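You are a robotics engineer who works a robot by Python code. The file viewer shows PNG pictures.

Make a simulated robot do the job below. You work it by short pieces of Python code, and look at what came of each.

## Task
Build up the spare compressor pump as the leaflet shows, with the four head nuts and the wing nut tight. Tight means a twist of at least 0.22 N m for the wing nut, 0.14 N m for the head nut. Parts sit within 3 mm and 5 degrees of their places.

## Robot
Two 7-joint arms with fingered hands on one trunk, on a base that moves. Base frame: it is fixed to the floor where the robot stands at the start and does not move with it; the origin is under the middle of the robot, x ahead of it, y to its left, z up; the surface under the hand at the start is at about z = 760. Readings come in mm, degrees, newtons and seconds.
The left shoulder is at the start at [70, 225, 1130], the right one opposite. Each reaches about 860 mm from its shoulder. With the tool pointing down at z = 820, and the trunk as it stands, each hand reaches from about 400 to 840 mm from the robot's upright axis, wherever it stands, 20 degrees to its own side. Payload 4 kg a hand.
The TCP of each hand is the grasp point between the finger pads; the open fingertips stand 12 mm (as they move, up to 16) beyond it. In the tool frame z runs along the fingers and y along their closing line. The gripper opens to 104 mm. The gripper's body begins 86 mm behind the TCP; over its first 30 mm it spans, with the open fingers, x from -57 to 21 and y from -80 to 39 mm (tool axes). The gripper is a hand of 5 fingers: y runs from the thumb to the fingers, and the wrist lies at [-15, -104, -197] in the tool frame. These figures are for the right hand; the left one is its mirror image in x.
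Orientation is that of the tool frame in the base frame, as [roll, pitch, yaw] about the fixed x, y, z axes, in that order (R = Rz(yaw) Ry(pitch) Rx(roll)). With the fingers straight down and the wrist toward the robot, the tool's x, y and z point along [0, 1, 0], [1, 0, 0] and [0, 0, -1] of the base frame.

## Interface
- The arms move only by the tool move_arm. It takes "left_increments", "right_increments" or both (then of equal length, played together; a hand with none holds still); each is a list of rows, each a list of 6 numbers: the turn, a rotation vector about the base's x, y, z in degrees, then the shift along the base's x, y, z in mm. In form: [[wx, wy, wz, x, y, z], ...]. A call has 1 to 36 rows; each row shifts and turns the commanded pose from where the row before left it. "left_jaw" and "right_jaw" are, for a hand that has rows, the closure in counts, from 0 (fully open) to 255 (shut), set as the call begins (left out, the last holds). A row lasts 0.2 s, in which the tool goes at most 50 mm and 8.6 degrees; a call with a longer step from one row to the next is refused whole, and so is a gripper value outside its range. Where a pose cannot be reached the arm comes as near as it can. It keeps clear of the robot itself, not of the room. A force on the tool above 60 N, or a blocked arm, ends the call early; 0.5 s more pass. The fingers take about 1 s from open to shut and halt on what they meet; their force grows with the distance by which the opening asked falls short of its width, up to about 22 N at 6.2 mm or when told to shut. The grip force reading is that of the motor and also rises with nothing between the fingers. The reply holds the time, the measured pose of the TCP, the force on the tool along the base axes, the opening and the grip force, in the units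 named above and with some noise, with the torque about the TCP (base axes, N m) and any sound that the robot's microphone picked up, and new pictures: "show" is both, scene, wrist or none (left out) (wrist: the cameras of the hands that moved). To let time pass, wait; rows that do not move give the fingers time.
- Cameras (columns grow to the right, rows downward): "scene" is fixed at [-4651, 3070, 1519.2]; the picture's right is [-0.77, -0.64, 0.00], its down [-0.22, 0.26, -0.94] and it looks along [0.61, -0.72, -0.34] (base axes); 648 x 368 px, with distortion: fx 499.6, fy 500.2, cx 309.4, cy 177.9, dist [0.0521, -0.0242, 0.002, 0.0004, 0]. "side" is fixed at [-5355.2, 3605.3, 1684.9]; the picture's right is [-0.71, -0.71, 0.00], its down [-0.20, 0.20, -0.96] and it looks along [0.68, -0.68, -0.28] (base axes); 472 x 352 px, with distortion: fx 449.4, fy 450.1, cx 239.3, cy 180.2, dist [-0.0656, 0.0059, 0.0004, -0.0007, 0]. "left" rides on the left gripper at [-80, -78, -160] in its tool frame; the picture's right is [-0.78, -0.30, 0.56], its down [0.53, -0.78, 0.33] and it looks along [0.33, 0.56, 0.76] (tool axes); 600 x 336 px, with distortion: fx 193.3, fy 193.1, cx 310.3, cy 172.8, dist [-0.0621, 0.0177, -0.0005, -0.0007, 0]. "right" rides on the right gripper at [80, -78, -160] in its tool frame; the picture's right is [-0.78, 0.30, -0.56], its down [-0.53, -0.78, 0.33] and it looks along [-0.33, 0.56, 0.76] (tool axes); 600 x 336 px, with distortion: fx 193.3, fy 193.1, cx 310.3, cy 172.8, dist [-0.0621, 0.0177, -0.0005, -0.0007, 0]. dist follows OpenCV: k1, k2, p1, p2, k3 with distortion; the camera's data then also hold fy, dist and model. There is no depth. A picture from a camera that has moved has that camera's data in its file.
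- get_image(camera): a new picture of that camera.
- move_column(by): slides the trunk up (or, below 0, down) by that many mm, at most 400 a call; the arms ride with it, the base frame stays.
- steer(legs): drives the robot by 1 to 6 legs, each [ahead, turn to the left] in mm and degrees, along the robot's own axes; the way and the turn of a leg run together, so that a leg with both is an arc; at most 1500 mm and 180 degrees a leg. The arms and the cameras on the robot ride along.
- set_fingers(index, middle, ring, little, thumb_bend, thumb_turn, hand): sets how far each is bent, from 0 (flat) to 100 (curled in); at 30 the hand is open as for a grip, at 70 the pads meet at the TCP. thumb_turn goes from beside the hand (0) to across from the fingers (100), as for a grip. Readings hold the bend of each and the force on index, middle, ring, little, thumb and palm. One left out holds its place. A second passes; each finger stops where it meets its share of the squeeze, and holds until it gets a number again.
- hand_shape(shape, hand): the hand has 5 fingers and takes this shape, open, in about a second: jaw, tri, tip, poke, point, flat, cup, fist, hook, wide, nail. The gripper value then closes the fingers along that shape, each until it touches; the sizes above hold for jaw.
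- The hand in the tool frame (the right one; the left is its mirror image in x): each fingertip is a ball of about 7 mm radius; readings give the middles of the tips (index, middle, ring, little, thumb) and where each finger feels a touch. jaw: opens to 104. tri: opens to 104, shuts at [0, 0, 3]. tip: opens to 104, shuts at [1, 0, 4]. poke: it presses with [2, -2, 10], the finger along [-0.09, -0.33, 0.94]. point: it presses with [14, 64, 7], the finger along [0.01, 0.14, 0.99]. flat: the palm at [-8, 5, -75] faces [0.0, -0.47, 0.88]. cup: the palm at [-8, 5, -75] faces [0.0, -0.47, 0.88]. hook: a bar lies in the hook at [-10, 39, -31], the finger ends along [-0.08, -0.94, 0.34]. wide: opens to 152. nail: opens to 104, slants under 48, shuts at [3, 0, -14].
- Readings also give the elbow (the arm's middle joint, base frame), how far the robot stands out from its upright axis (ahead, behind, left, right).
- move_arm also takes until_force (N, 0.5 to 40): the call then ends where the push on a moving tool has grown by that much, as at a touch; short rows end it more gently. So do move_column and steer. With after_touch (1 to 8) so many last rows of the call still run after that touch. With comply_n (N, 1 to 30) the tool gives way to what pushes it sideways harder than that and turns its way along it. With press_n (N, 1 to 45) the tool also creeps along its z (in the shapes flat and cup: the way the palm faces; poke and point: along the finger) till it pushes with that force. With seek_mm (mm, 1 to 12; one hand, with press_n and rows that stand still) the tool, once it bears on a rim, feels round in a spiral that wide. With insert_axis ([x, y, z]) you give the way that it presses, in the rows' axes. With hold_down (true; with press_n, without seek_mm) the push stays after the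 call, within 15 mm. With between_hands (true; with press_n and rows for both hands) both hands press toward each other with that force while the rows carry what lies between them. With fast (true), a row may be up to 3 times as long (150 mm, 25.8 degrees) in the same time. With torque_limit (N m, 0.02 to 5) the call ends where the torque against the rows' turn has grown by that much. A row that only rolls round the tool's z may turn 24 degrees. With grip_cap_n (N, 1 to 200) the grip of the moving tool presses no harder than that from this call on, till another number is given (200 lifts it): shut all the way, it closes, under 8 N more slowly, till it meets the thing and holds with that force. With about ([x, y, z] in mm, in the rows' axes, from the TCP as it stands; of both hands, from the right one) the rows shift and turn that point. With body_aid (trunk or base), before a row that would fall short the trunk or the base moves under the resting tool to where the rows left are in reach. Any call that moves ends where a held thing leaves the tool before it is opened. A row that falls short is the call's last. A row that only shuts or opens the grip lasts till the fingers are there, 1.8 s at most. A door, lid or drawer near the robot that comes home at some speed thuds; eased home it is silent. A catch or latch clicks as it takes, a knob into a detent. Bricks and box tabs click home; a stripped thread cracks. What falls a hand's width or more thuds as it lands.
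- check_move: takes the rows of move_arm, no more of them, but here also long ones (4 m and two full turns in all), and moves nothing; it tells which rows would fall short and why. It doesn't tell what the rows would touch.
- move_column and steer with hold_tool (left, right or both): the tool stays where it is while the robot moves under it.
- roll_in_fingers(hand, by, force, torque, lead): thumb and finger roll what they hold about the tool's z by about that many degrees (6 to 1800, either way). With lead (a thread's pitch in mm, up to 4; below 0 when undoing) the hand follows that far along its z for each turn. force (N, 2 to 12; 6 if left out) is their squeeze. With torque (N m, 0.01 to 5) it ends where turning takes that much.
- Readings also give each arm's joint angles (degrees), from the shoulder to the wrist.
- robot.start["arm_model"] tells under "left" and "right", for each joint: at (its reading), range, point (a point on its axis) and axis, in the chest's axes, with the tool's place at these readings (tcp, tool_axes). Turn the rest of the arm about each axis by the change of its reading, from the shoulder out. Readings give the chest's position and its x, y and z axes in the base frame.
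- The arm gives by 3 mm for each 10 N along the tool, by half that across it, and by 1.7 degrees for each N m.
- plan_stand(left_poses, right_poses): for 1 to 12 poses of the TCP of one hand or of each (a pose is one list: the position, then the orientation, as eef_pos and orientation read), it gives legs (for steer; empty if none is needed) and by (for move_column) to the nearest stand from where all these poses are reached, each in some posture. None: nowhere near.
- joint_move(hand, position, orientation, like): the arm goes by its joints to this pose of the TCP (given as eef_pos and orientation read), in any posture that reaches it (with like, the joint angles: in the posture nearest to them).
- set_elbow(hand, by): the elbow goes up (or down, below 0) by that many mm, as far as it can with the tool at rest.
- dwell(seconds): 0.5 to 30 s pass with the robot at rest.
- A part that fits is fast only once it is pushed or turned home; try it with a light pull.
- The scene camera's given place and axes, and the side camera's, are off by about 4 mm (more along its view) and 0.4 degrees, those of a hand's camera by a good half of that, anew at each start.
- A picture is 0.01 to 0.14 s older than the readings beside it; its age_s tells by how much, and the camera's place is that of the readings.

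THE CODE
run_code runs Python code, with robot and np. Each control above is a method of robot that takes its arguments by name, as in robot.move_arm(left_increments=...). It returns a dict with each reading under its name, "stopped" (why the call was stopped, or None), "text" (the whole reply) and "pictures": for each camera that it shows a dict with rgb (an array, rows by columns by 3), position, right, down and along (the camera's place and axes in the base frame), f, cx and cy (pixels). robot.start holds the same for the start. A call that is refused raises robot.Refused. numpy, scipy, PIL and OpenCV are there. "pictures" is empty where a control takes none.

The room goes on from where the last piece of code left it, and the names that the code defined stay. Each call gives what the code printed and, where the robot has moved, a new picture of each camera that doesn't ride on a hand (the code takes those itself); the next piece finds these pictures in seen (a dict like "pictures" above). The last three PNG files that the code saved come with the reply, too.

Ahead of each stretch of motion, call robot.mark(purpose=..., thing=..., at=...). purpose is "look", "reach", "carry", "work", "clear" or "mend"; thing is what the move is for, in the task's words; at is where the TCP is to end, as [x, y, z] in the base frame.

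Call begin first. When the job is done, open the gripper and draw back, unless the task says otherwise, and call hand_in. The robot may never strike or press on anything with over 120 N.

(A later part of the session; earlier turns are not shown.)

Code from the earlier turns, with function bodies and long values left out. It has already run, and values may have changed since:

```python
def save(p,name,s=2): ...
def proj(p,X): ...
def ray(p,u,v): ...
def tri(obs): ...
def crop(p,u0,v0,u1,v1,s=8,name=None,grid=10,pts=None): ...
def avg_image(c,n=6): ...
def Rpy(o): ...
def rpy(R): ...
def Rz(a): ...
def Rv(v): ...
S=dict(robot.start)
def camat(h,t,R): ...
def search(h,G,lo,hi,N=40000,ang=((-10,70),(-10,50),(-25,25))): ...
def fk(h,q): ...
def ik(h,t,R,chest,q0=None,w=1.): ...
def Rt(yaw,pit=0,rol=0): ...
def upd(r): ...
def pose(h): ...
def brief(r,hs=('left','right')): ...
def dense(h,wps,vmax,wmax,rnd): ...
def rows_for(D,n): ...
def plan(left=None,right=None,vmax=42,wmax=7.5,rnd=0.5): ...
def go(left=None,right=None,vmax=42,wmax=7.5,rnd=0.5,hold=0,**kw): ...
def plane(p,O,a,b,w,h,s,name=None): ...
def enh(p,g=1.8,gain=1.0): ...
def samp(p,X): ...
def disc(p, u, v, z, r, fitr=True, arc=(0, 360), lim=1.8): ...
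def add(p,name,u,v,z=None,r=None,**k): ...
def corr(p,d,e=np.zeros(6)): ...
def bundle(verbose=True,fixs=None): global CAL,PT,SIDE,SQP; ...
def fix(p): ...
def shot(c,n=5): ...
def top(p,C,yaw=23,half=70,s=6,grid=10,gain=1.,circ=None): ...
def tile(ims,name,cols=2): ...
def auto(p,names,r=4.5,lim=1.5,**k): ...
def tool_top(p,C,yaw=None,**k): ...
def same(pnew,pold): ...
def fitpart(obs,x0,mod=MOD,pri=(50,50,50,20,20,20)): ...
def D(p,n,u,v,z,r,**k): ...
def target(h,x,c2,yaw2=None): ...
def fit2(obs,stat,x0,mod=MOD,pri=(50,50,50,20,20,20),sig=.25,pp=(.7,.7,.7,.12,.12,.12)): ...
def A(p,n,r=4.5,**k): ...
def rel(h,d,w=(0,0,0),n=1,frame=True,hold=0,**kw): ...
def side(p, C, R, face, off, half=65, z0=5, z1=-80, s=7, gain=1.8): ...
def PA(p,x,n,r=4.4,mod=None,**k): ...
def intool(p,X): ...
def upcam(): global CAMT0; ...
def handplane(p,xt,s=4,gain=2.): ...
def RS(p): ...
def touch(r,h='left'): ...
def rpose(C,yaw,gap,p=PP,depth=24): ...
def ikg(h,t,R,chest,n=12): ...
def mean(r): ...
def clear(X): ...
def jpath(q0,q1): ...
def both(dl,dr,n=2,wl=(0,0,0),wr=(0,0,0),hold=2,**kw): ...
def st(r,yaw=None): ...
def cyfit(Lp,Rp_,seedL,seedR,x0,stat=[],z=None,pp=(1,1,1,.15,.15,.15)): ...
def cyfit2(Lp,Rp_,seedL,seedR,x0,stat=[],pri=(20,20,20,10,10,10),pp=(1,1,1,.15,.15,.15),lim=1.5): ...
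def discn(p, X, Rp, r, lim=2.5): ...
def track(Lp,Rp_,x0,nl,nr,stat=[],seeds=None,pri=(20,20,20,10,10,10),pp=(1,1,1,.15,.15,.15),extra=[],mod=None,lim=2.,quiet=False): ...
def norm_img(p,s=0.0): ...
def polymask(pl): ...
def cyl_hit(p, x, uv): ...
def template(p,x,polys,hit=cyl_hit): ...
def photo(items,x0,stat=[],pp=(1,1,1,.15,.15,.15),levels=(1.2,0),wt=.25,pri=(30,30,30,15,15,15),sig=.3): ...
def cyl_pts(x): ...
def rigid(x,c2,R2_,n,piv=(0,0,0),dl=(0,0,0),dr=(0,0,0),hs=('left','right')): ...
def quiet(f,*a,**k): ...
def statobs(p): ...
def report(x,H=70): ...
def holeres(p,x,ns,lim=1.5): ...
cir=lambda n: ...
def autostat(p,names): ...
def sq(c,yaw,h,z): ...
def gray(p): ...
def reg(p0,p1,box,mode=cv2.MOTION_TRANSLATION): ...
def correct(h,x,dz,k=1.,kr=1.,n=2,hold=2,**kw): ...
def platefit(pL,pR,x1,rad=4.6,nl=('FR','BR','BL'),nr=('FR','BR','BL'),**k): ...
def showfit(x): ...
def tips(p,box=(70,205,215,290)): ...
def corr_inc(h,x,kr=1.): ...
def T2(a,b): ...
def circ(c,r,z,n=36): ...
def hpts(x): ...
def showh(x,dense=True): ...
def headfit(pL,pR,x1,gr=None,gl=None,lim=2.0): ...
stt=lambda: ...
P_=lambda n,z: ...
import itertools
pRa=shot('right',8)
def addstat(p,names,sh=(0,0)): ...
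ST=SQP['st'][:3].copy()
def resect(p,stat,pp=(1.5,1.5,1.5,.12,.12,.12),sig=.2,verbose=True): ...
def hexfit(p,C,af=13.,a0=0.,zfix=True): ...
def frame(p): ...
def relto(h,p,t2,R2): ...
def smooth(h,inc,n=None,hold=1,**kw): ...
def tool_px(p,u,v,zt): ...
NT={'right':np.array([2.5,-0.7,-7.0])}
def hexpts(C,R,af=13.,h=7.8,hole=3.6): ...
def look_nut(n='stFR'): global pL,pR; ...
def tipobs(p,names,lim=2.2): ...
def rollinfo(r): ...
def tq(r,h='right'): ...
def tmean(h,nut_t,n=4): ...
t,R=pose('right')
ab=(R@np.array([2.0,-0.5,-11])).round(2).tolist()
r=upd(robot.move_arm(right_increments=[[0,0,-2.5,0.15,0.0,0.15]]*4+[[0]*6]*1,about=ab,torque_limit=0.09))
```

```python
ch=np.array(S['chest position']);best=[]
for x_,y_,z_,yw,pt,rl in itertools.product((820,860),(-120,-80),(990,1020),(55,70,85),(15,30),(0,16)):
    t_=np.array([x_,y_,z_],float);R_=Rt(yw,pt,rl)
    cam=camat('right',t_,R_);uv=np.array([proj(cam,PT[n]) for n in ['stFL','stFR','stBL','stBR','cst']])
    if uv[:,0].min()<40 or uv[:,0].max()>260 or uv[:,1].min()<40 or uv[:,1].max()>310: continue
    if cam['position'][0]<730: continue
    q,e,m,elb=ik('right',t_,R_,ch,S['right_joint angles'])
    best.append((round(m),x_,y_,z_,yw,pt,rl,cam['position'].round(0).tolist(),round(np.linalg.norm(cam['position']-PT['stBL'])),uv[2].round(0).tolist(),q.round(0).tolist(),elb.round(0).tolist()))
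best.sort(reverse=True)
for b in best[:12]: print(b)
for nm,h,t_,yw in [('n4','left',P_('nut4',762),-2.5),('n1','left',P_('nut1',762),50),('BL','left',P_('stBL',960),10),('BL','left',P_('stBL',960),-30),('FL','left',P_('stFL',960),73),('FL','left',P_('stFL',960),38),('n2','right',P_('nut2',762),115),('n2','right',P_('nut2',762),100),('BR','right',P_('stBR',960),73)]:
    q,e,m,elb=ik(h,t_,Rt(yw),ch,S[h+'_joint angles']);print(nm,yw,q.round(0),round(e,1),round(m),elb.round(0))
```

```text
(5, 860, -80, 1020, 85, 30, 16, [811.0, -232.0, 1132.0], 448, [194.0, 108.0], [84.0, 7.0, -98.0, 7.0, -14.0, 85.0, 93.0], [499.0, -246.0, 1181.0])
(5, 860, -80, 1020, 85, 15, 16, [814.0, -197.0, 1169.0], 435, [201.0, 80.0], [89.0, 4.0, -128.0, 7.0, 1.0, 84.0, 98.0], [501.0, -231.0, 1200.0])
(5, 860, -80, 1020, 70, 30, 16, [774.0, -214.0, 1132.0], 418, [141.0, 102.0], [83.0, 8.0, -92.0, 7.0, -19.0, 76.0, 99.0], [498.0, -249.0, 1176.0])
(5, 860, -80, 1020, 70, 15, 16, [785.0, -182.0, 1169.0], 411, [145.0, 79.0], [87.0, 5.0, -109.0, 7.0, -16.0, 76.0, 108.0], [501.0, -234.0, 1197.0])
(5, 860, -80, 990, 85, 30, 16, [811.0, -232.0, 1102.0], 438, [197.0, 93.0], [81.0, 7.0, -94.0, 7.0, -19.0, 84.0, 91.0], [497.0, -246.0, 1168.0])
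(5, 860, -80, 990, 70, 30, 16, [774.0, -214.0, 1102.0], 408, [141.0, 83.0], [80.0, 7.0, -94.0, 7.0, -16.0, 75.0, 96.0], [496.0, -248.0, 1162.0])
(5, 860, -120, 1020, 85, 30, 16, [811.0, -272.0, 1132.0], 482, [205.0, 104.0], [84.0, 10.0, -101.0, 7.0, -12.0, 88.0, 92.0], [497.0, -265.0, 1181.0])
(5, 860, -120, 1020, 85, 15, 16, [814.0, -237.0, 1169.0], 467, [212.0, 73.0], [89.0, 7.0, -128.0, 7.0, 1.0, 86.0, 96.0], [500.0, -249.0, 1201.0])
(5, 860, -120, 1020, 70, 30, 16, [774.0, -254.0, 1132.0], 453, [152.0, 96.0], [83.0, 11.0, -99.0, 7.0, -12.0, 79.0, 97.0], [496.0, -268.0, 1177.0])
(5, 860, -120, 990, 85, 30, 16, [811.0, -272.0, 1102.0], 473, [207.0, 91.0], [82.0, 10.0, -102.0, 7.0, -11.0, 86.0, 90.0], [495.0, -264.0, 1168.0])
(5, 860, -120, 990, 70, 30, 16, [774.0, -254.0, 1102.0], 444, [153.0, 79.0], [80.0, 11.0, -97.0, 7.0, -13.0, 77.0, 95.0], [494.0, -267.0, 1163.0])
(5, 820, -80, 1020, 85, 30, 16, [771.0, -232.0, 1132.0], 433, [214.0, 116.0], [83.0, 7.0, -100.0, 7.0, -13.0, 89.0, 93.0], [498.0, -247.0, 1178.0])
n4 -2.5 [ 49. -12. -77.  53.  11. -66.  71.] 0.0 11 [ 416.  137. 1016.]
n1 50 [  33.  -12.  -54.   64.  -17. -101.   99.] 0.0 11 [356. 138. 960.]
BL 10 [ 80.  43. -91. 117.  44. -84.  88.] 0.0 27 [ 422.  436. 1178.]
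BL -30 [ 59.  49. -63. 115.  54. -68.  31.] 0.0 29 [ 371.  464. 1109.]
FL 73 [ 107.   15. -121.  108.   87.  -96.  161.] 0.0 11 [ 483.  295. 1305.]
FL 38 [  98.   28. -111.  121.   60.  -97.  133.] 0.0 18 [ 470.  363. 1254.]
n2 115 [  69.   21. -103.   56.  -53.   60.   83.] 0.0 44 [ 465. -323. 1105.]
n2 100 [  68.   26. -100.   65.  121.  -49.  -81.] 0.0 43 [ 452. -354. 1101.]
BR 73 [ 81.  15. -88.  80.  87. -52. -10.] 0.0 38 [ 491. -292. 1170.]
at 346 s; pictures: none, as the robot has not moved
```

```python
def spheres(h,t_,R_,q0=None):
    q,e,m,elb=ik(h,t_,R_,ch,S[h+'_joint angles'] if q0 is None else q0)
    sx=1 if h=='right' else -1
    T=lambda v: t_+R_@(np.array(v,float)*[sx,1,1])
    w=T([-15,-104,-197]);out=[(w+(elb-w)*k,48) for k in np.linspace(0,1,7)]
    out+=[(T([-15,-70,-150]),45),(T([-15,-25,-100]),48),(T([-17,15,-65]),45),(T([0,25,-25]),28),(T([0,-35,-40]),28),(T([80,-78,-160]),28),(T([50,-95,-180]),28)]
    return np.array([o[0] for o in out]),np.array([o[1] for o in out]),m if e<1 else -e,q
def clear(a,b): return (np.linalg.norm(a[0][:,None]-b[0][None],axis=2)-a[1][:,None]-b[1][None]).min()
Lp=[(P_('nut4',762),-2.5),(P_('nut4',830),-2.5),(np.array([620,-90,920.]),-3),(np.array([590,0,1050.]),-5),(P_('nut1',762),50),(P_('nut1',850),50),(np.array([580,-10,1000.]),50),(P_('stFL',960),73),(P_('stFL',960),38),(P_('stBL',960),-30),(P_('stBL',960),10)]
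LS=[spheres('left',t_,Rt(y_)) for t_,y_ in Lp];print([round(s[2]) for s in LS])
best=[]
for x_,y_,z_,yw,pt,rl in itertools.product((740,790),(-200,-140),(1000,1060),(50,70),(15,30),(0,20)):
    t_=np.array([x_,y_,z_],float);R_=Rt(yw,pt,rl)
    cam=camat('right',t_,R_);uv=np.array([proj(cam,PT[n]) for n in ['stFL','stFR','stBL','stBR','cst']])
    if uv[:,0].min()<30 or uv[:,0].max()>260 or uv[:,1].min()<30 or uv[:,1].max()>310: continue
    s=spheres('right',t_,R_);cl=min(clear(s,l) for l in LS)
    if s[2]>12 and cl>35: best.append((round(np.linalg.norm(cam['position']-PT['stBL'])),round(cl),round(s[2]),x_,y_,z_,yw,pt,rl,cam['position'].round(0).tolist(),uv[2].round(0).tolist(),s[3].round(0).tolist()))
best.sort()
for b in best[:12]: print(b)
```

```text
[11, 13, 29, 28, 11, 2, 22, 11, 18, 29, 27]
(404, 39, 35, 740, -140, 1000, 50, 15, 20, [644.0, -218.0, 1151.0], [172.0, 83.0], [79.0, 42.0, -84.0, 70.0, 129.0, -49.0, -38.0])
(409, 87, 42, 790, -140, 1000, 50, 15, 20, [694.0, -218.0, 1151.0], [133.0, 79.0], [85.0, 32.0, -95.0, 50.0, -35.0, 53.0, 130.0])
(415, 36, 57, 740, -140, 1000, 50, 30, 20, [622.0, -245.0, 1114.0], [171.0, 106.0], [77.0, 47.0, -90.0, 73.0, -24.0, 39.0, 115.0])
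(415, 40, 64, 740, -140, 1000, 70, 30, 0, [612.0, -250.0, 1098.0], [209.0, 74.0], [75.0, 46.0, -83.0, 73.0, -35.0, 44.0, 105.0])
(417, 83, 53, 790, -140, 1000, 50, 30, 20, [672.0, -245.0, 1114.0], [132.0, 100.0], [77.0, 37.0, -87.0, 55.0, -24.0, 48.0, 114.0])
(426, 56, 42, 740, -140, 1060, 70, 15, 0, [623.0, -222.0, 1193.0], [213.0, 72.0], [86.0, 42.0, -82.0, 74.0, 122.0, -55.0, -49.0])
(429, 80, 40, 790, -140, 1060, 70, 15, 0, [673.0, -222.0, 1193.0], [183.0, 56.0], [85.0, 33.0, -79.0, 56.0, 124.0, -61.0, -57.0])
(432, 55, 43, 740, -140, 1000, 70, 15, 20, [677.0, -246.0, 1151.0], [236.0, 85.0], [84.0, 30.0, -93.0, 46.0, -34.0, 72.0, 117.0])
(433, 65, 46, 740, -140, 1060, 50, 15, 20, [644.0, -218.0, 1211.0], [177.0, 115.0], [78.0, 42.0, -70.0, 72.0, 118.0, -58.0, -28.0])
(436, 61, 56, 740, -140, 1060, 70, 30, 0, [612.0, -250.0, 1158.0], [196.0, 102.0], [86.0, 47.0, -91.0, 76.0, -31.0, 44.0, 109.0])
(437, 93, 56, 790, -140, 1060, 70, 30, 0, [662.0, -250.0, 1158.0], [166.0, 87.0], [81.0, 38.0, -81.0, 58.0, -37.0, 53.0, 108.0])
(438, 57, 50, 740, -140, 1060, 50, 30, 20, [622.0, -245.0, 1174.0], [169.0, 138.0], [87.0, 48.0, -95.0, 76.0, -23.0, 40.0, 122.0])
at 346 s; pictures: none, as the robot has not moved
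```

```python
robot.mark(purpose="clear",thing="head nut",at=[594,50,1010])
rows=[[0,0,2,0,0,0],[0,0,2,0,0,0],[0,0,1,0,0,2],[0,0,0,0,0,7],[0,0,0,0,-2,14],[0,0,0,0,-6,16],[0,0,0,0,-8,10]]
r=upd(robot.move_arm(right_increments=rows,right_jaw=212));brief(r,['right']);mean(r)
r=upd(robot.hand_shape(shape='nail',hand='left'));print(r['left_fingertips'])
pR=shot('right',10);pL=shot('left',10)
tile([crop(enh(pL,1.6,1.1),480,85,540,135,14),crop(enh(pR,1.5,1.1),230,150,320,240,8)],'a.png')
tl,Rl=pose('left');tr,Rr_=pose('right')
W=np.array([775,-150,1000.]);RW=Rt(52,18,18)
R4=Rt(-2.5);NL=np.array([-2.5,-0.7,0])
h4=P_('nut4',795)-R4@NL
wl=[(np.array([520,240,1040.]),Rt(-5,3,-12)),(np.array([490,110,1040.]),Rt(-5)),(np.array([540,-40,960.]),R4),(h4+[-15,15,60],R4),(h4,R4)]
wr=[(np.array([640,-60,1050.]),Rt(0,5,5)),(W+[-30,0,20],Rt(40,15,15)),(W,RW)]
al=plan(wl,None,rnd=.5)['left_increments'];ar=plan(None,wr,rnd=.5)['right_increments'];print(len(al),len(ar))
def pad(al,ar,dl=0,dr=0):
    al=[[0]*6]*dl+list(al);ar=[[0]*6]*dr+list(ar);n=max(len(al),len(ar))
    return dict(left_increments=al+[[0]*6]*(n-len(al)),right_increments=ar+[[0]*6]*(n-len(ar)))
def pathclear(a):
    P={h:list(pose(h)) for h in('left','right')};Q={h:S[h+'_joint angles'] for h in P};out=[]
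    for i in range(len(a['left_increments'])):
        s={}
        for h in P:
            row=np.array(a[h+'_increments'][i]);P[h]=[P[h][0]+row[3:],Rv(row[:3])@P[h][1]];s[h]=spheres(h,*P[h],Q[h]);Q[h]=s[h][3]
        pump=(np.array([[ST[0],ST[1],z] for z in (800,860,920)]+[[ST[0],ST[1],965],[ST[0],ST[1],1020]]),np.array([75,72,72,55,12]))
        out.append((round(clear(s['left'],s['right'])),round(clear(s['left'],pump)),round(clear(s['right'],pump))))
    return out
a=pad(al,ar,dl=2);print(pathclear(a));print(robot.check_move(**a)['text'].split('\n')[0:2])
```

```text
t 348.4 stopped None
  right [591.3, 42.8, 1009.8] [179.9, -0.2, 67.4] F [-0.5, 0.6, 0.2] T [0.0, -0.02, -0.02] w 17.6 g 0.0 ff [0.0, 0.0, 0.0, 0.1, 0.1, 0.0]
[]
[[-0.5, 56.8, 1.5], [9.3, -3.8, -45.4], [25.4, -7.2, -54.9], [36.4, -7.1, -62.3], [0.1, -59.9, 2.0]]
19 13
[(112, 116, 24), (140, 116, 46), (176, 112, 80), (202, 107, 112), (216, 100, 133), (228, 95, 148), (230, 77, 163), (232, 61, 180), (237, 53, 198), (242, 43, 213), (243, 33, 219), (234, 36, 222), (204, 40, 223), (170, 48, 223), (143, 54, 223), (122, 62, 223), (103, 77, 223), (89, 58, 223), (93, 48, 223), (102, 45, 223), (106, 45, 223)]
['left hand would fall short: row 8, 9 (row 8: joint 4 at its end (1 is at the shoulder); short by 40.0 mm and 4.0 degrees; another posture of the arm reaches the last pose; with body_aid the robot looks for a place from which the rows are in reach)', 'left fingertips at the last pose, as now bent (base frame): [[729.0, -150.0, 792.0], [666.0, -138.0, 841.0], [664.0, -122.0, 849.0], [663.0, -111.0, 856.0], [610.0, -144.0, 792.0]]']
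at 355 s; pictures: scene, side, a.png
```

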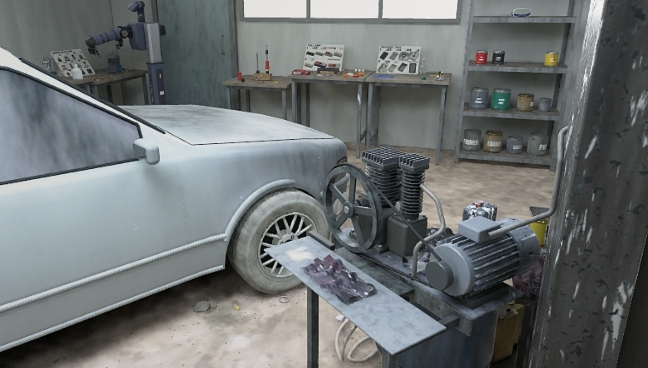

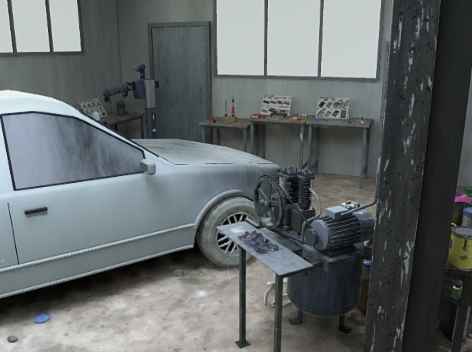

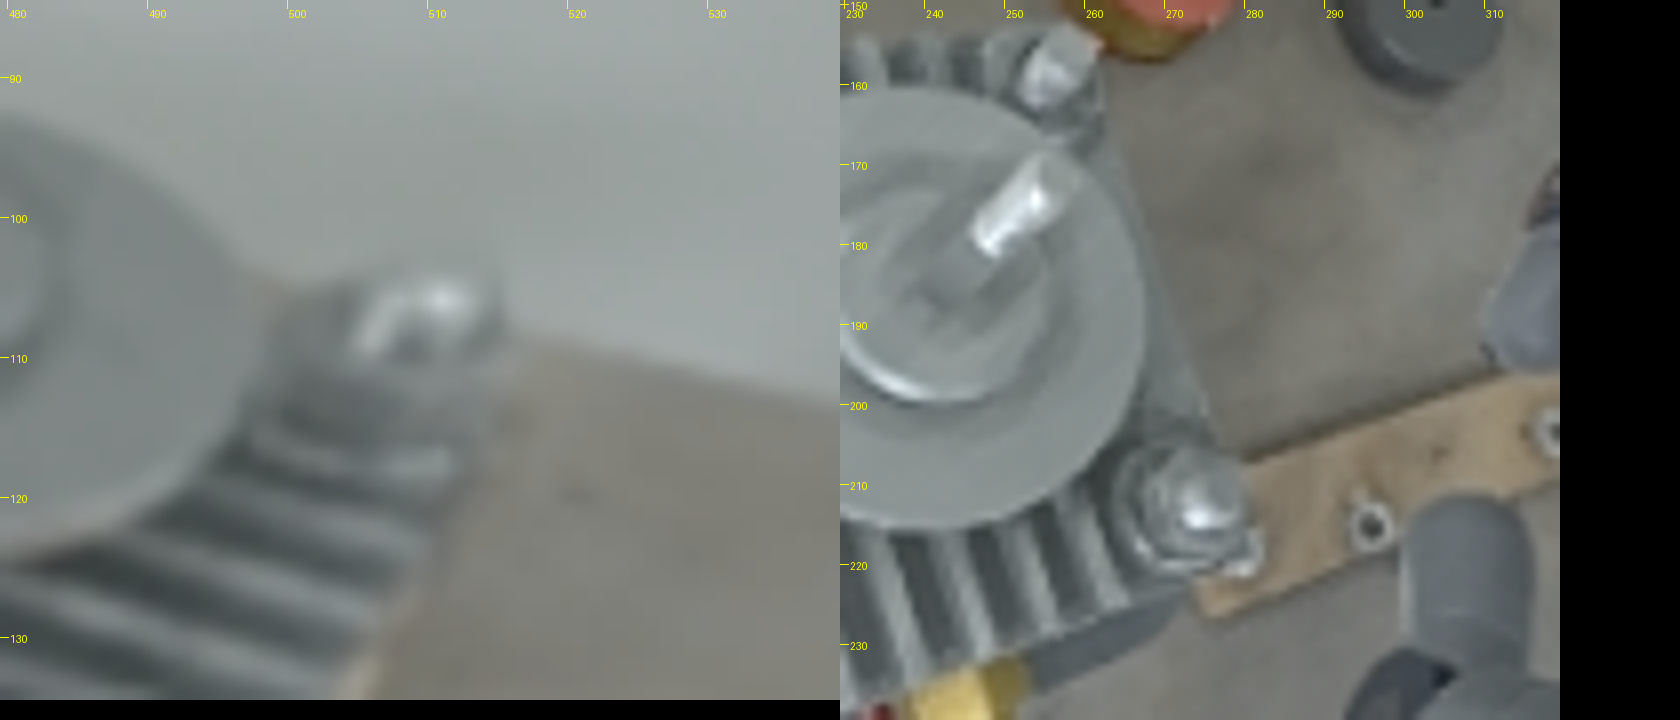

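```python
wl=[(np.array([590,230,1055.]),Rt(-5,3,-12)),(np.array([570,100,1075.]),Rt(-5)),(np.array([590,-50,1000.]),R4),(h4+[-15,10,70],R4),(h4,R4)]
al=plan(wl,None,rnd=.5)['left_increments']
a=pad(al,ar,dl=1);print(pathclear(a));c=robot.check_move(**a)['text'];print(c.split('\n')[0:2])
if 'every row' in c:
    robot.mark(purpose="reach",thing="head nut",at=[float(h4[0]),float(h4[1]),763])
    r=upd(robot.move_arm(**a,left_jaw=207,grip_cap_n=200));brief(r);print(r['left_fingertips'],r['left_joint angles'],r['right_joint angles'])
    pR=shot('right',10);pL=shot('left',10);save(pR,'R.png');save(enh(pL,1.2),'L.png')
```

```text
[(112, 116, 24), (128, 112, 46), (144, 103, 80), (150, 92, 112), (148, 81, 133), (139, 62, 148), (132, 42, 163), (131, 36, 180), (134, 36, 198), (138, 43, 213), (140, 55, 219), (134, 65, 222), (119, 72, 223), (98, 80, 223), (81, 86, 223), (77, 64, 223), (90, 49, 223), (101, 45, 223), (106, 45, 223)]
['every row is in reach', 'left fingertips at the last pose, as now bent (base frame): [[729.0, -150.0, 792.0], [666.0, -138.0, 841.0], [664.0, -122.0, 849.0], [663.0, -111.0, 856.0], [610.0, -144.0, 792.0]]']
t 361.5 stopped None
  left [668.7, -147.3, 795.7] [179.8, -0.2, 87.4] F [-0.3, 0.4, -0.2] T [0.0, 0.01, 0.02] w 20.1 g 0.1 ff [0.0, 0.1, 0.0, 0.0, 0.0, 0.0]
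  right [776.4, -150.1, 998.7] [161.2, -17.4, 148.1] F [-0.6, -0.2, -0.2] T [-0.01, 0.0, -0.01] w 17.6 g 0.1 ff [0.1, 0.0, 0.0, 0.1, 0.1, 0.0]
[[-2.7, 17.7, -14.0], [8.5, -4.9, -47.8], [25.4, -7.2, -54.9], [36.1, -8.4, -60.4], [-2.4, -18.2, -15.7]] [60.1, -9.0, -89.8, 59.6, 24.8, -69.0, 78.9] [74.3, 35.4, -72.4, 55.9, 125.7, -57.6, -46.2]
at 362 s; pictures: scene, side, R.png, L.png
```

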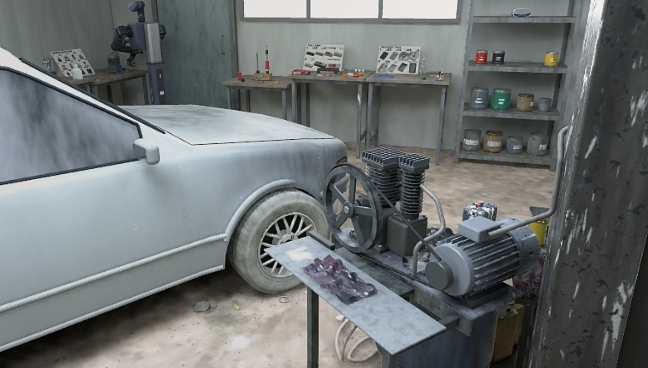

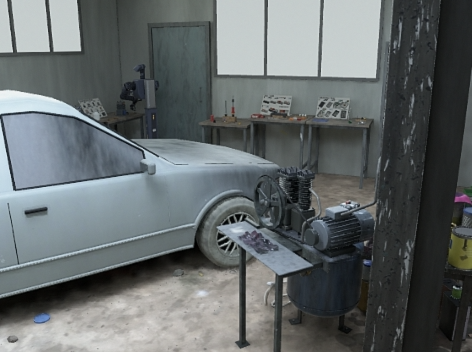

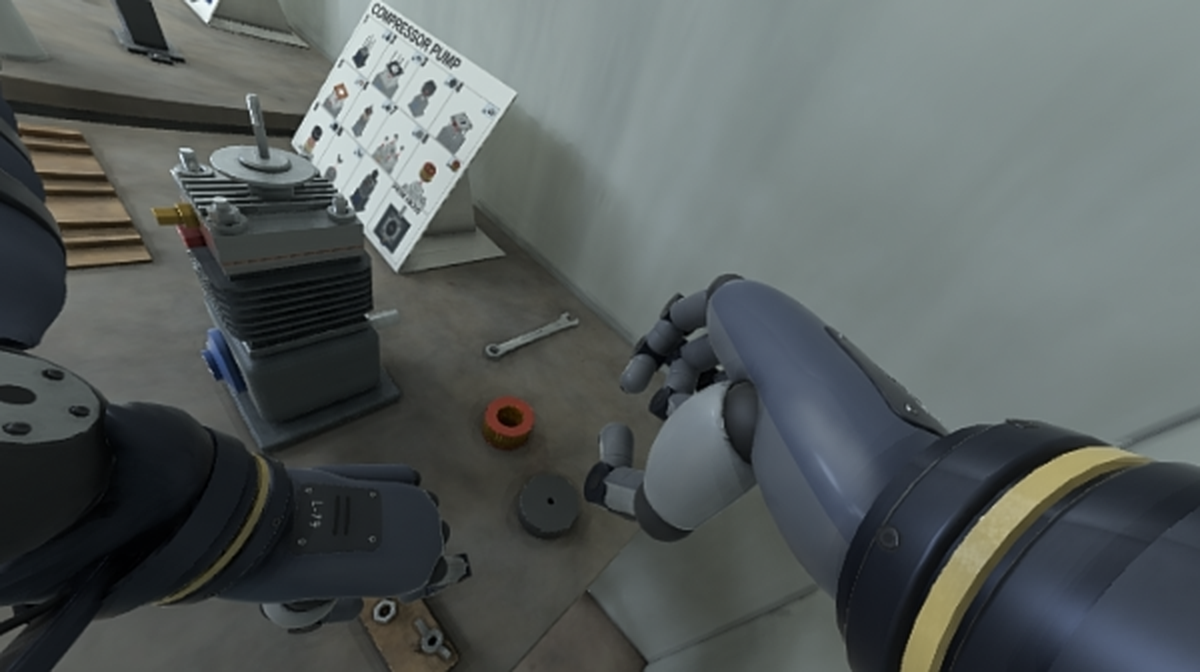

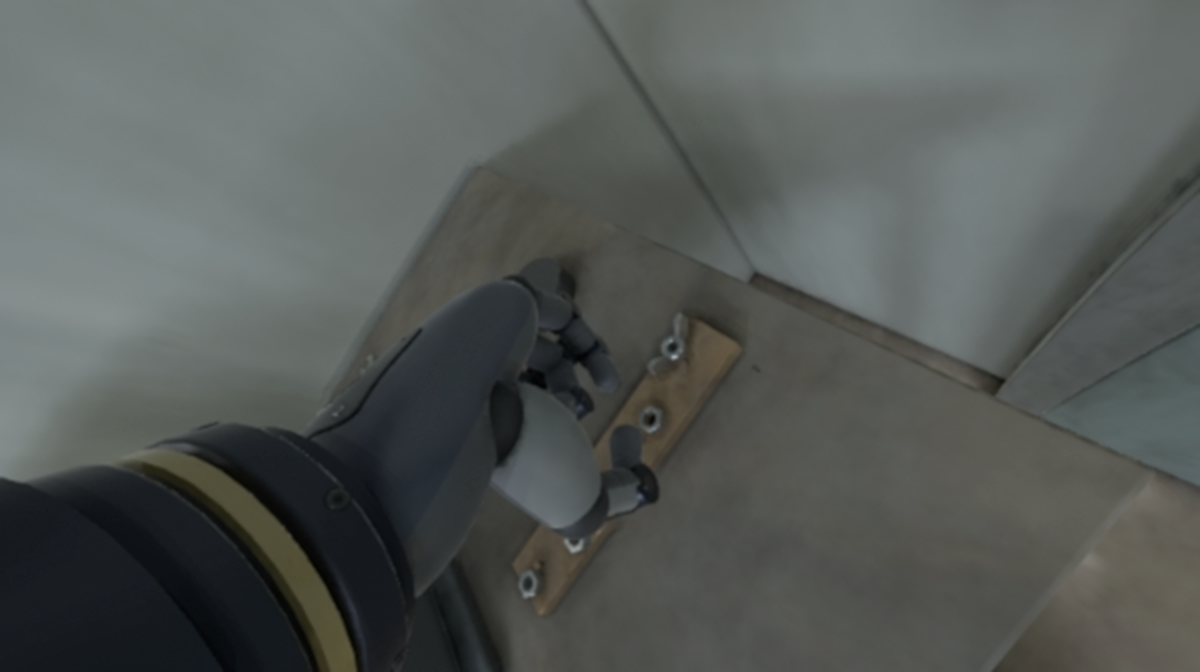

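```python
pW=pR;pL4=pL
resect(pR,autostat(pR,['nut4','filt','lid','ring'])+tipobs(pR,['stFL','stBR','cst']))
resect(pL,autostat(pL,['nut1','nut4']))
print(intool(pL,PT['nut4'])[:2], hexfit(pL,PT['nut4']))
t_,R_=frame(pL)
tile([crop(enh(pL,1.5,1.1),285,150,375,235,9,pts=[t_+R_@np.array(f) for f in S['left_fingertips']]+[PT['nut4']]),crop(enh(pR,1.3),170,280,240,336,12,pts=[PT['nut4']])],'a.png')
```

```text
resect [-0.37, 0.77, -0.13, -0.1, -0.02, 0.07] nut4(-0.1,-0.1) filt(-0.1,0.1) lid(0.1,0.0) ring(0.1,-0.0) stFL(-0.2,0.3) stBR(-0.2,0.2) cst(0.8,-1.4)
resect [-0.1, 2.14, 2.63, 0.03, 0.03, 0.15] nut1(-0.1,-0.3) nut4(0.1,0.4)
(array([-3.2, -2.1, 15.6]), array([ 671.5, -146.2,  792.4])) [ 0.3 -0.2  0.3 13.2]
at 362 s; pictures: a.png
```

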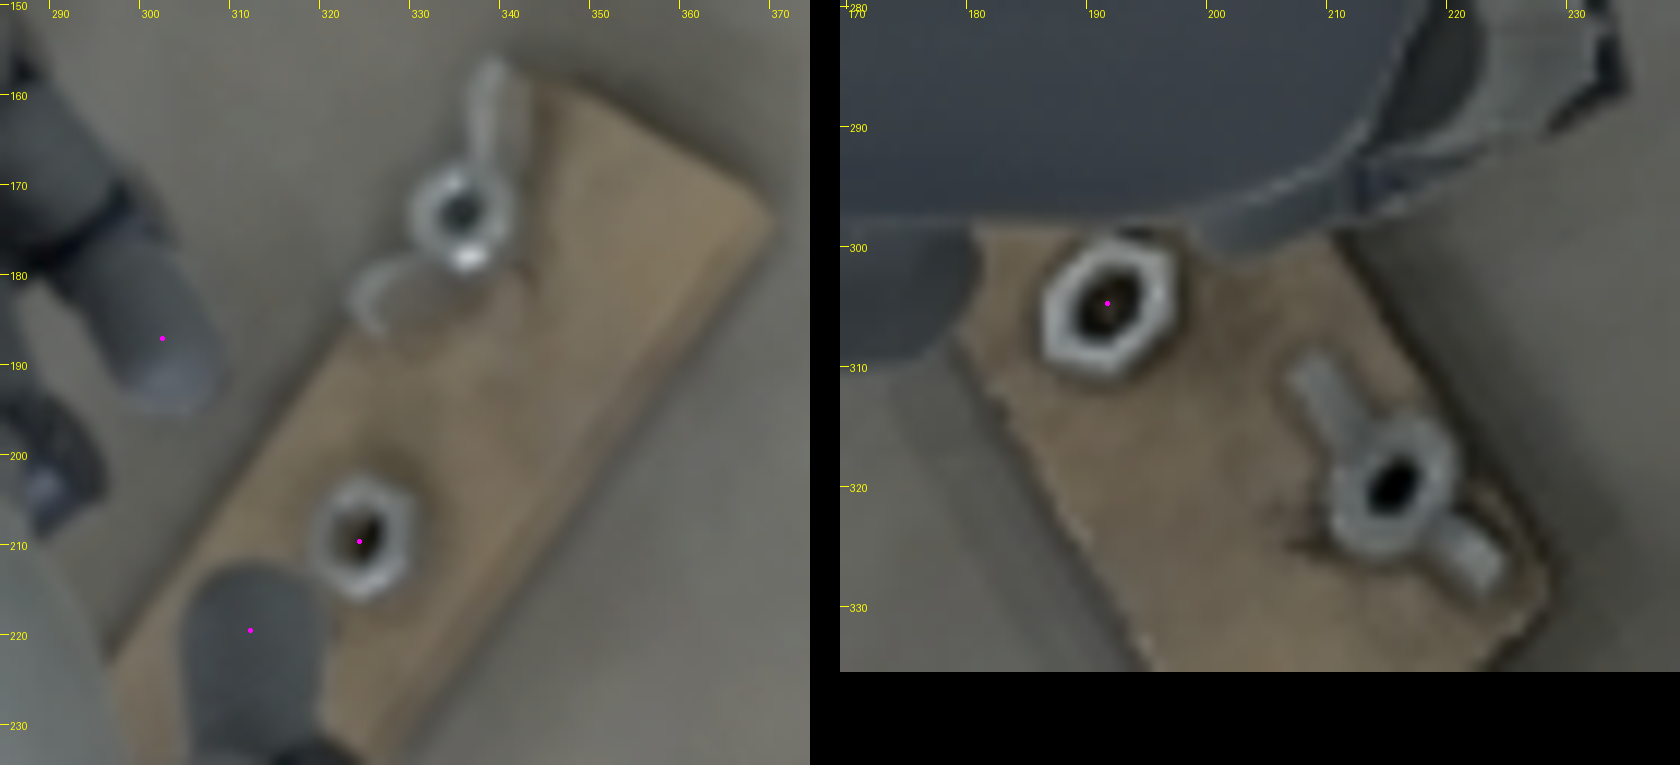

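```python
WN,res_=tri([(pL,335.7,173.2),(pR,215.6,319.8),(pRa,292.6,223)]);print('wing nut',WN,res_);PT['wn']=WN
s_t=intool(pL,PT['nut4'])[0];d=R_@(s_t-np.array([-2.6,-0.5,-11.5]))
r=smooth('left',np.r_[0,0,0,d],n=4,hold=0)
pL=shot('left',10);resect(pL,autostat(pL,['nut1','nut4'])+[A(pL,'wn',3.0,fitr=False,lim=2.5)]);print(intool(pL,PT['nut4'])[:2])
t_,R_=frame(pL)
crop(enh(pL,1.5,1.1),280,150,350,235,12,'a.png',pts=[t_+R_@np.array(f) for f in S['left_fingertips']]+[PT['nut4'],PT['wn']])
```

```text
wing nut [ 697.7 -179.7  777.8] [[0.1, -0.3], [0.0, -0.2], [-0.1, 0.1]]
t 362.8 stopped None
  left [666.4, -147.7, 766.9] [179.9, -0.2, 87.4] F [0.0, 0.7, -0.1] T [0.0, 0.0, -0.03] w 20.1 g 0.0 ff [0.0, 0.0, 0.0, 0.0, 0.0, 0.0]
wn 320.85 162.99 3.0
resect [0.88, 0.17, 0.33, -0.02, 0.01, -0.08] nut1(0.1,0.1) nut4(0.0,-0.1) wn(-0.1,0.0)
(array([ -0.5,   1.5, -10.2]), array([ 667.7, -148.7,  766.5]))
at 363 s; pictures: scene, side, a.png
```

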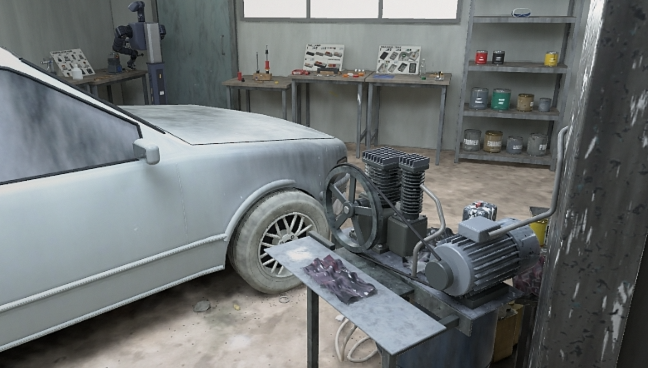

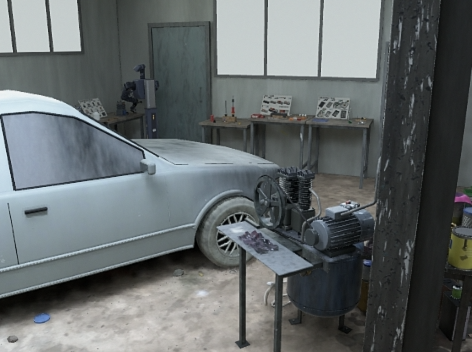

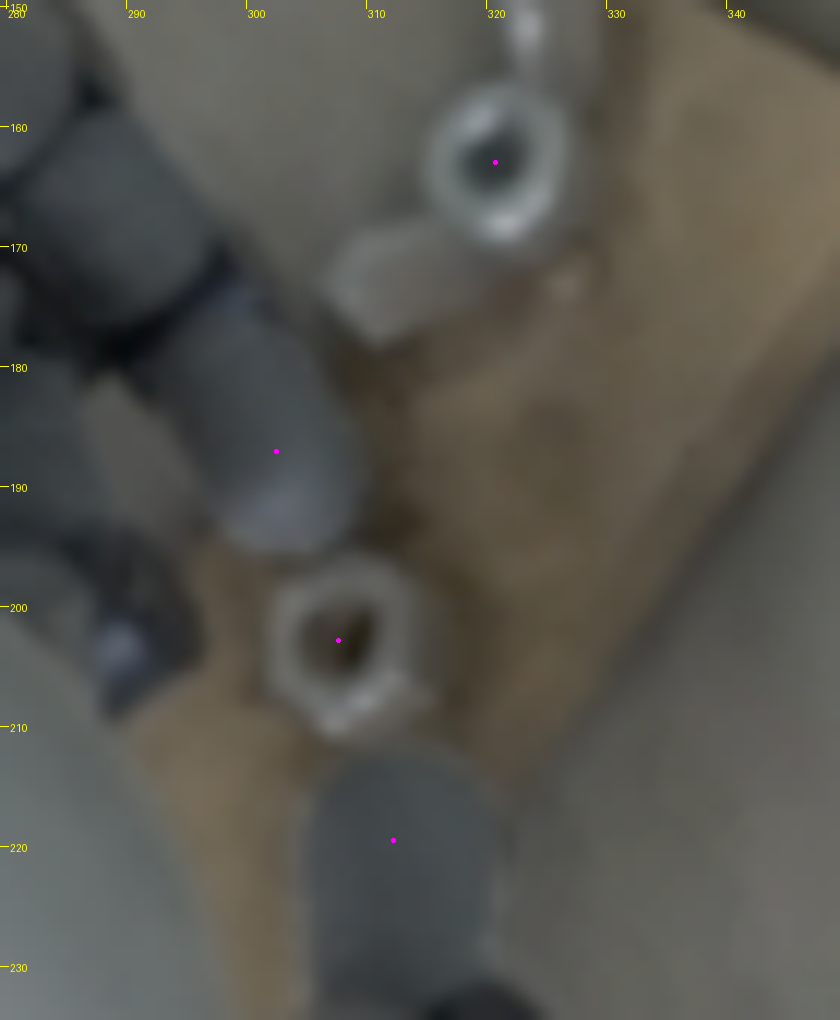

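```python
d=R_@np.array([2.1,2.1,2.5])
r=upd(robot.move_arm(left_increments=[np.r_[0,0,0,d*.6].round(3).tolist(),np.r_[0,0,0,d*.4].round(3).tolist()]+[[0]*6]*4,press_n=3));brief(r,['left']);print(r['left_fingertips'],touch(r))
pLg0=shot('left',8);resect(pLg0,autostat(pLg0,['nut1','nut4'])+[A(pLg0,'wn',3.0,fitr=False,lim=2.5)]);s_t=intool(pLg0,PT['nut4'])[0];print(s_t)
ok=r['left_finger forces'][0]+r['left_finger forces'][4]>1.5 and abs(s_t[0]+2.6)<1.6 and abs(s_t[1]+.5)<2 and s_t[2]<-13
if ok:
    r=upd(robot.move_arm(left_increments=[[0]*6]*2,press_n=3,left_jaw=255,grip_cap_n=5));brief(r,['left']);print(r['left_fingertips'],touch(r))
    robot.mark(purpose="carry",thing="head nut",at=[float(PT['stBL'][0]),float(PT['stBL'][1]),965])
    r=upd(robot.move_arm(left_increments=[[0,0,0,0,0,8]]*3));brief(r,['left']);print(r['left_fingertips'],touch(r))
pL=shot('left',8)
tile([crop(enh(pLg0,1.5,1.1),280,175,335,235,12),crop(enh(pL,1.5,1.1),280,175,335,235,12)],'a.png')
```

```text
t 364.4 stopped None
  left [669.8, -145.8, 762.7] [179.7, -0.1, 87.4] F [0.1, -0.4, 4.6] T [-0.06, -0.08, 0.02] w 20.0 g 0.1 ff [4.8, 0.1, 0.0, 0.0, 0.0, 0.0]
[[-2.7, 17.7, -14.0], [8.5, -4.9, -47.8], [25.4, -7.2, -54.9], [36.1, -8.4, -60.4], [-3.3, -18.4, -15.4]] ['left_touch: [[-5.9, 13.7, -6.9], -, -, -, -]']
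wn 320.8 162.78 3.0
resect [0.54, 0.2, -1.29, -0.01, 0.0, -0.07] nut1(0.0,0.0) nut4(0.1,0.1) wn(-0.1,-0.1)
[ -1.9  -0.7 -13.9]
t 365.5 stopped None
  left [670.1, -145.6, 763.1] [179.8, -0.1, 87.4] F [0.7, -0.5, 4.0] T [-0.04, -0.04, 0.01] w 10.4 g 4.8 ff [5.6, 0.0, 0.0, 0.1, 3.0, 0.1]
[[-3.6, 10.7, -14.8], [8.0, -4.2, -50.2], [25.6, -6.6, -59.4], [36.7, -8.2, -64.6], [-1.9, -12.7, -15.5]] ['left_touch: [[-3.2, 9.6, -10.3], -, -, -, [-2.0, -7.4, -12.9]]']
t 366.4 stopped None
  left [670.0, -146.5, 784.6] [179.9, -0.1, 87.4] F [1.1, 0.4, 0.3] T [-0.01, 0.01, -0.01] w 8.3 g 5.1 ff [4.2, 0.1, 0.0, 0.0, 4.1, 0.0]
[[-4.1, 10.2, -13.2], [7.0, -3.1, -56.2], [25.2, -6.4, -63.9], [35.9, -6.6, -69.1], [-2.5, -13.7, -15.5]] ['left_touch: [[-2.5, 5.0, -11.1], -, -, -, [-1.7, -7.9, -11.1]]']
at 366 s; pictures: scene, side, a.png
```

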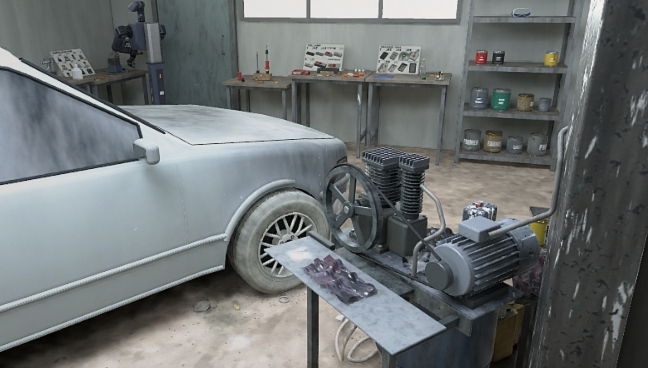

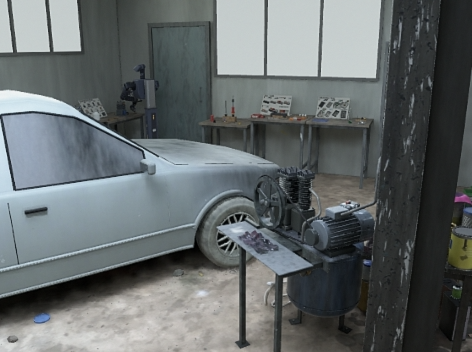

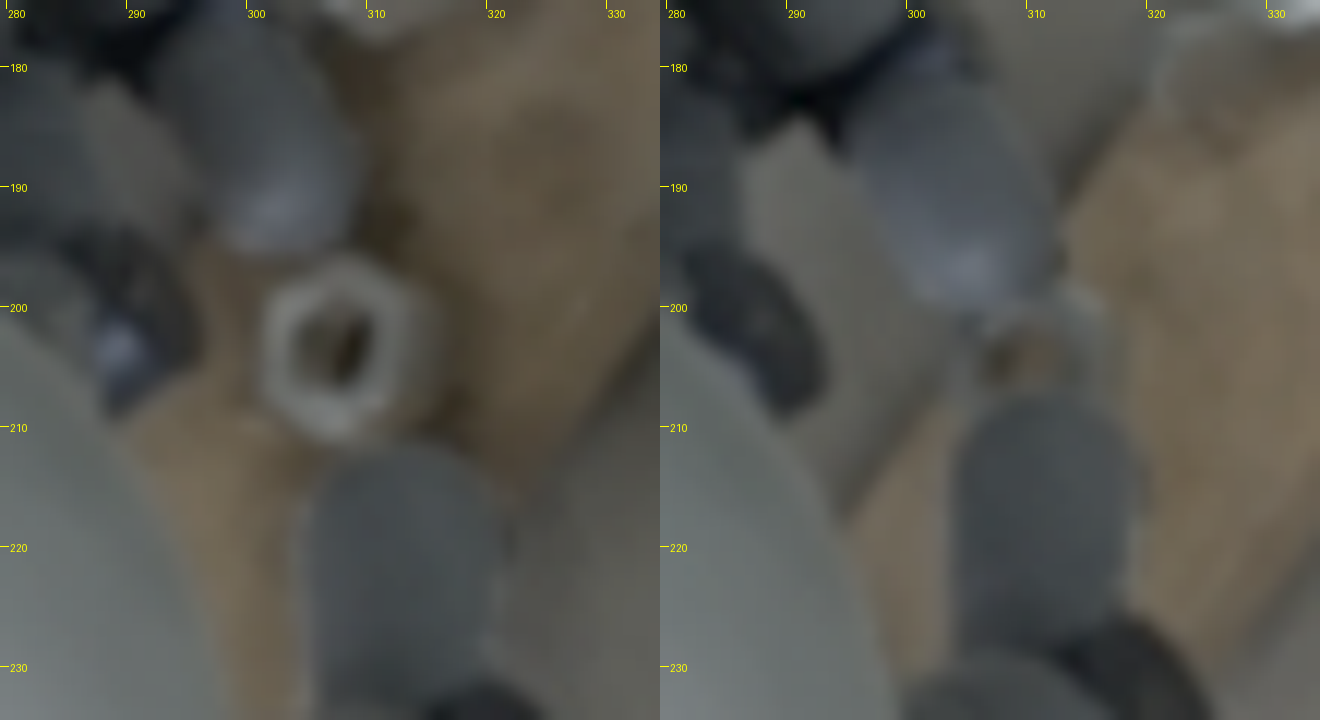

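```python
nt=tool_px(pL,309,204.3,-14);print(nt)
NT['left']=np.array([nt[0],nt[1]*0.5-0.75,-7.0])
t,R=pose('left');R1=Rt(-7)
tg=PT['stBL']+[0,0,7]-R1@NT['left']
wp=[(t+[-5,5,60],R),(np.array([625,-60,1000.]),Rt(-4)),(np.array([625,50,1062.]),R1),(tg+[0,-10,72],R1),(tg+[0,0,30],R1),(tg,R1)]
al=plan(wp,None,vmax=40,rnd=.45)['left_increments'];a=pad(al,[]);print(pathclear(a))
c=robot.check_move(left_increments=al);print(c['text'].split('\n')[0])
if 'every row' in c['text']:
    r=upd(robot.move_arm(left_increments=al+[[0]*6]));brief(r,['left']);print(r['left_fingertips'],touch(r),r["left joints allow a turn about the tool's z of"])
    pR=shot('right',12);pL=shot('left',12)
    stp=[PT[n] for n in ['stFL','stFR','stBL','stBR','cst']]
    crop(enh(pL,1.4),285,140,420,290,7,'a.png',pts=stp);crop(enh(pR,1.3),80,35,190,120,11,'b.png',pts=stp)
```

```text
[ -3.3  -2.5 -14. ]
[(109, 45, 224), (94, 47, 224), (79, 56, 224), (73, 71, 224), (77, 89, 224), (86, 84, 224), (103, 79, 224), (119, 71, 224), (141, 63, 224), (168, 57, 224), (196, 46, 224), (225, 33, 224), (251, 31, 224), (261, 12, 224), (263, -5, 224), (264, -10, 224)]
every row is in reach
t 370.1 stopped None
  left [631.5, 150.0, 977.1] [-179.8, -0.3, 83.4] F [0.5, -0.1, 0.2] T [-0.05, -0.02, -0.01] w 8.2 g 4.9 ff [4.4, 0.0, 0.1, 0.0, 4.2, 0.0]
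[[-2.4, 11.5, -12.9], [8.1, -2.6, -57.1], [24.6, -5.2, -64.2], [36.8, -6.0, -69.2], [-2.5, -13.7, -15.5]] ['left_touch: [[-0.5, 4.6, -10.4], -, -, -, [-1.9, -8.7, -11.0]]'] [210.0, -120.0]
at 370 s; pictures: scene, side, a.png, b.png
```

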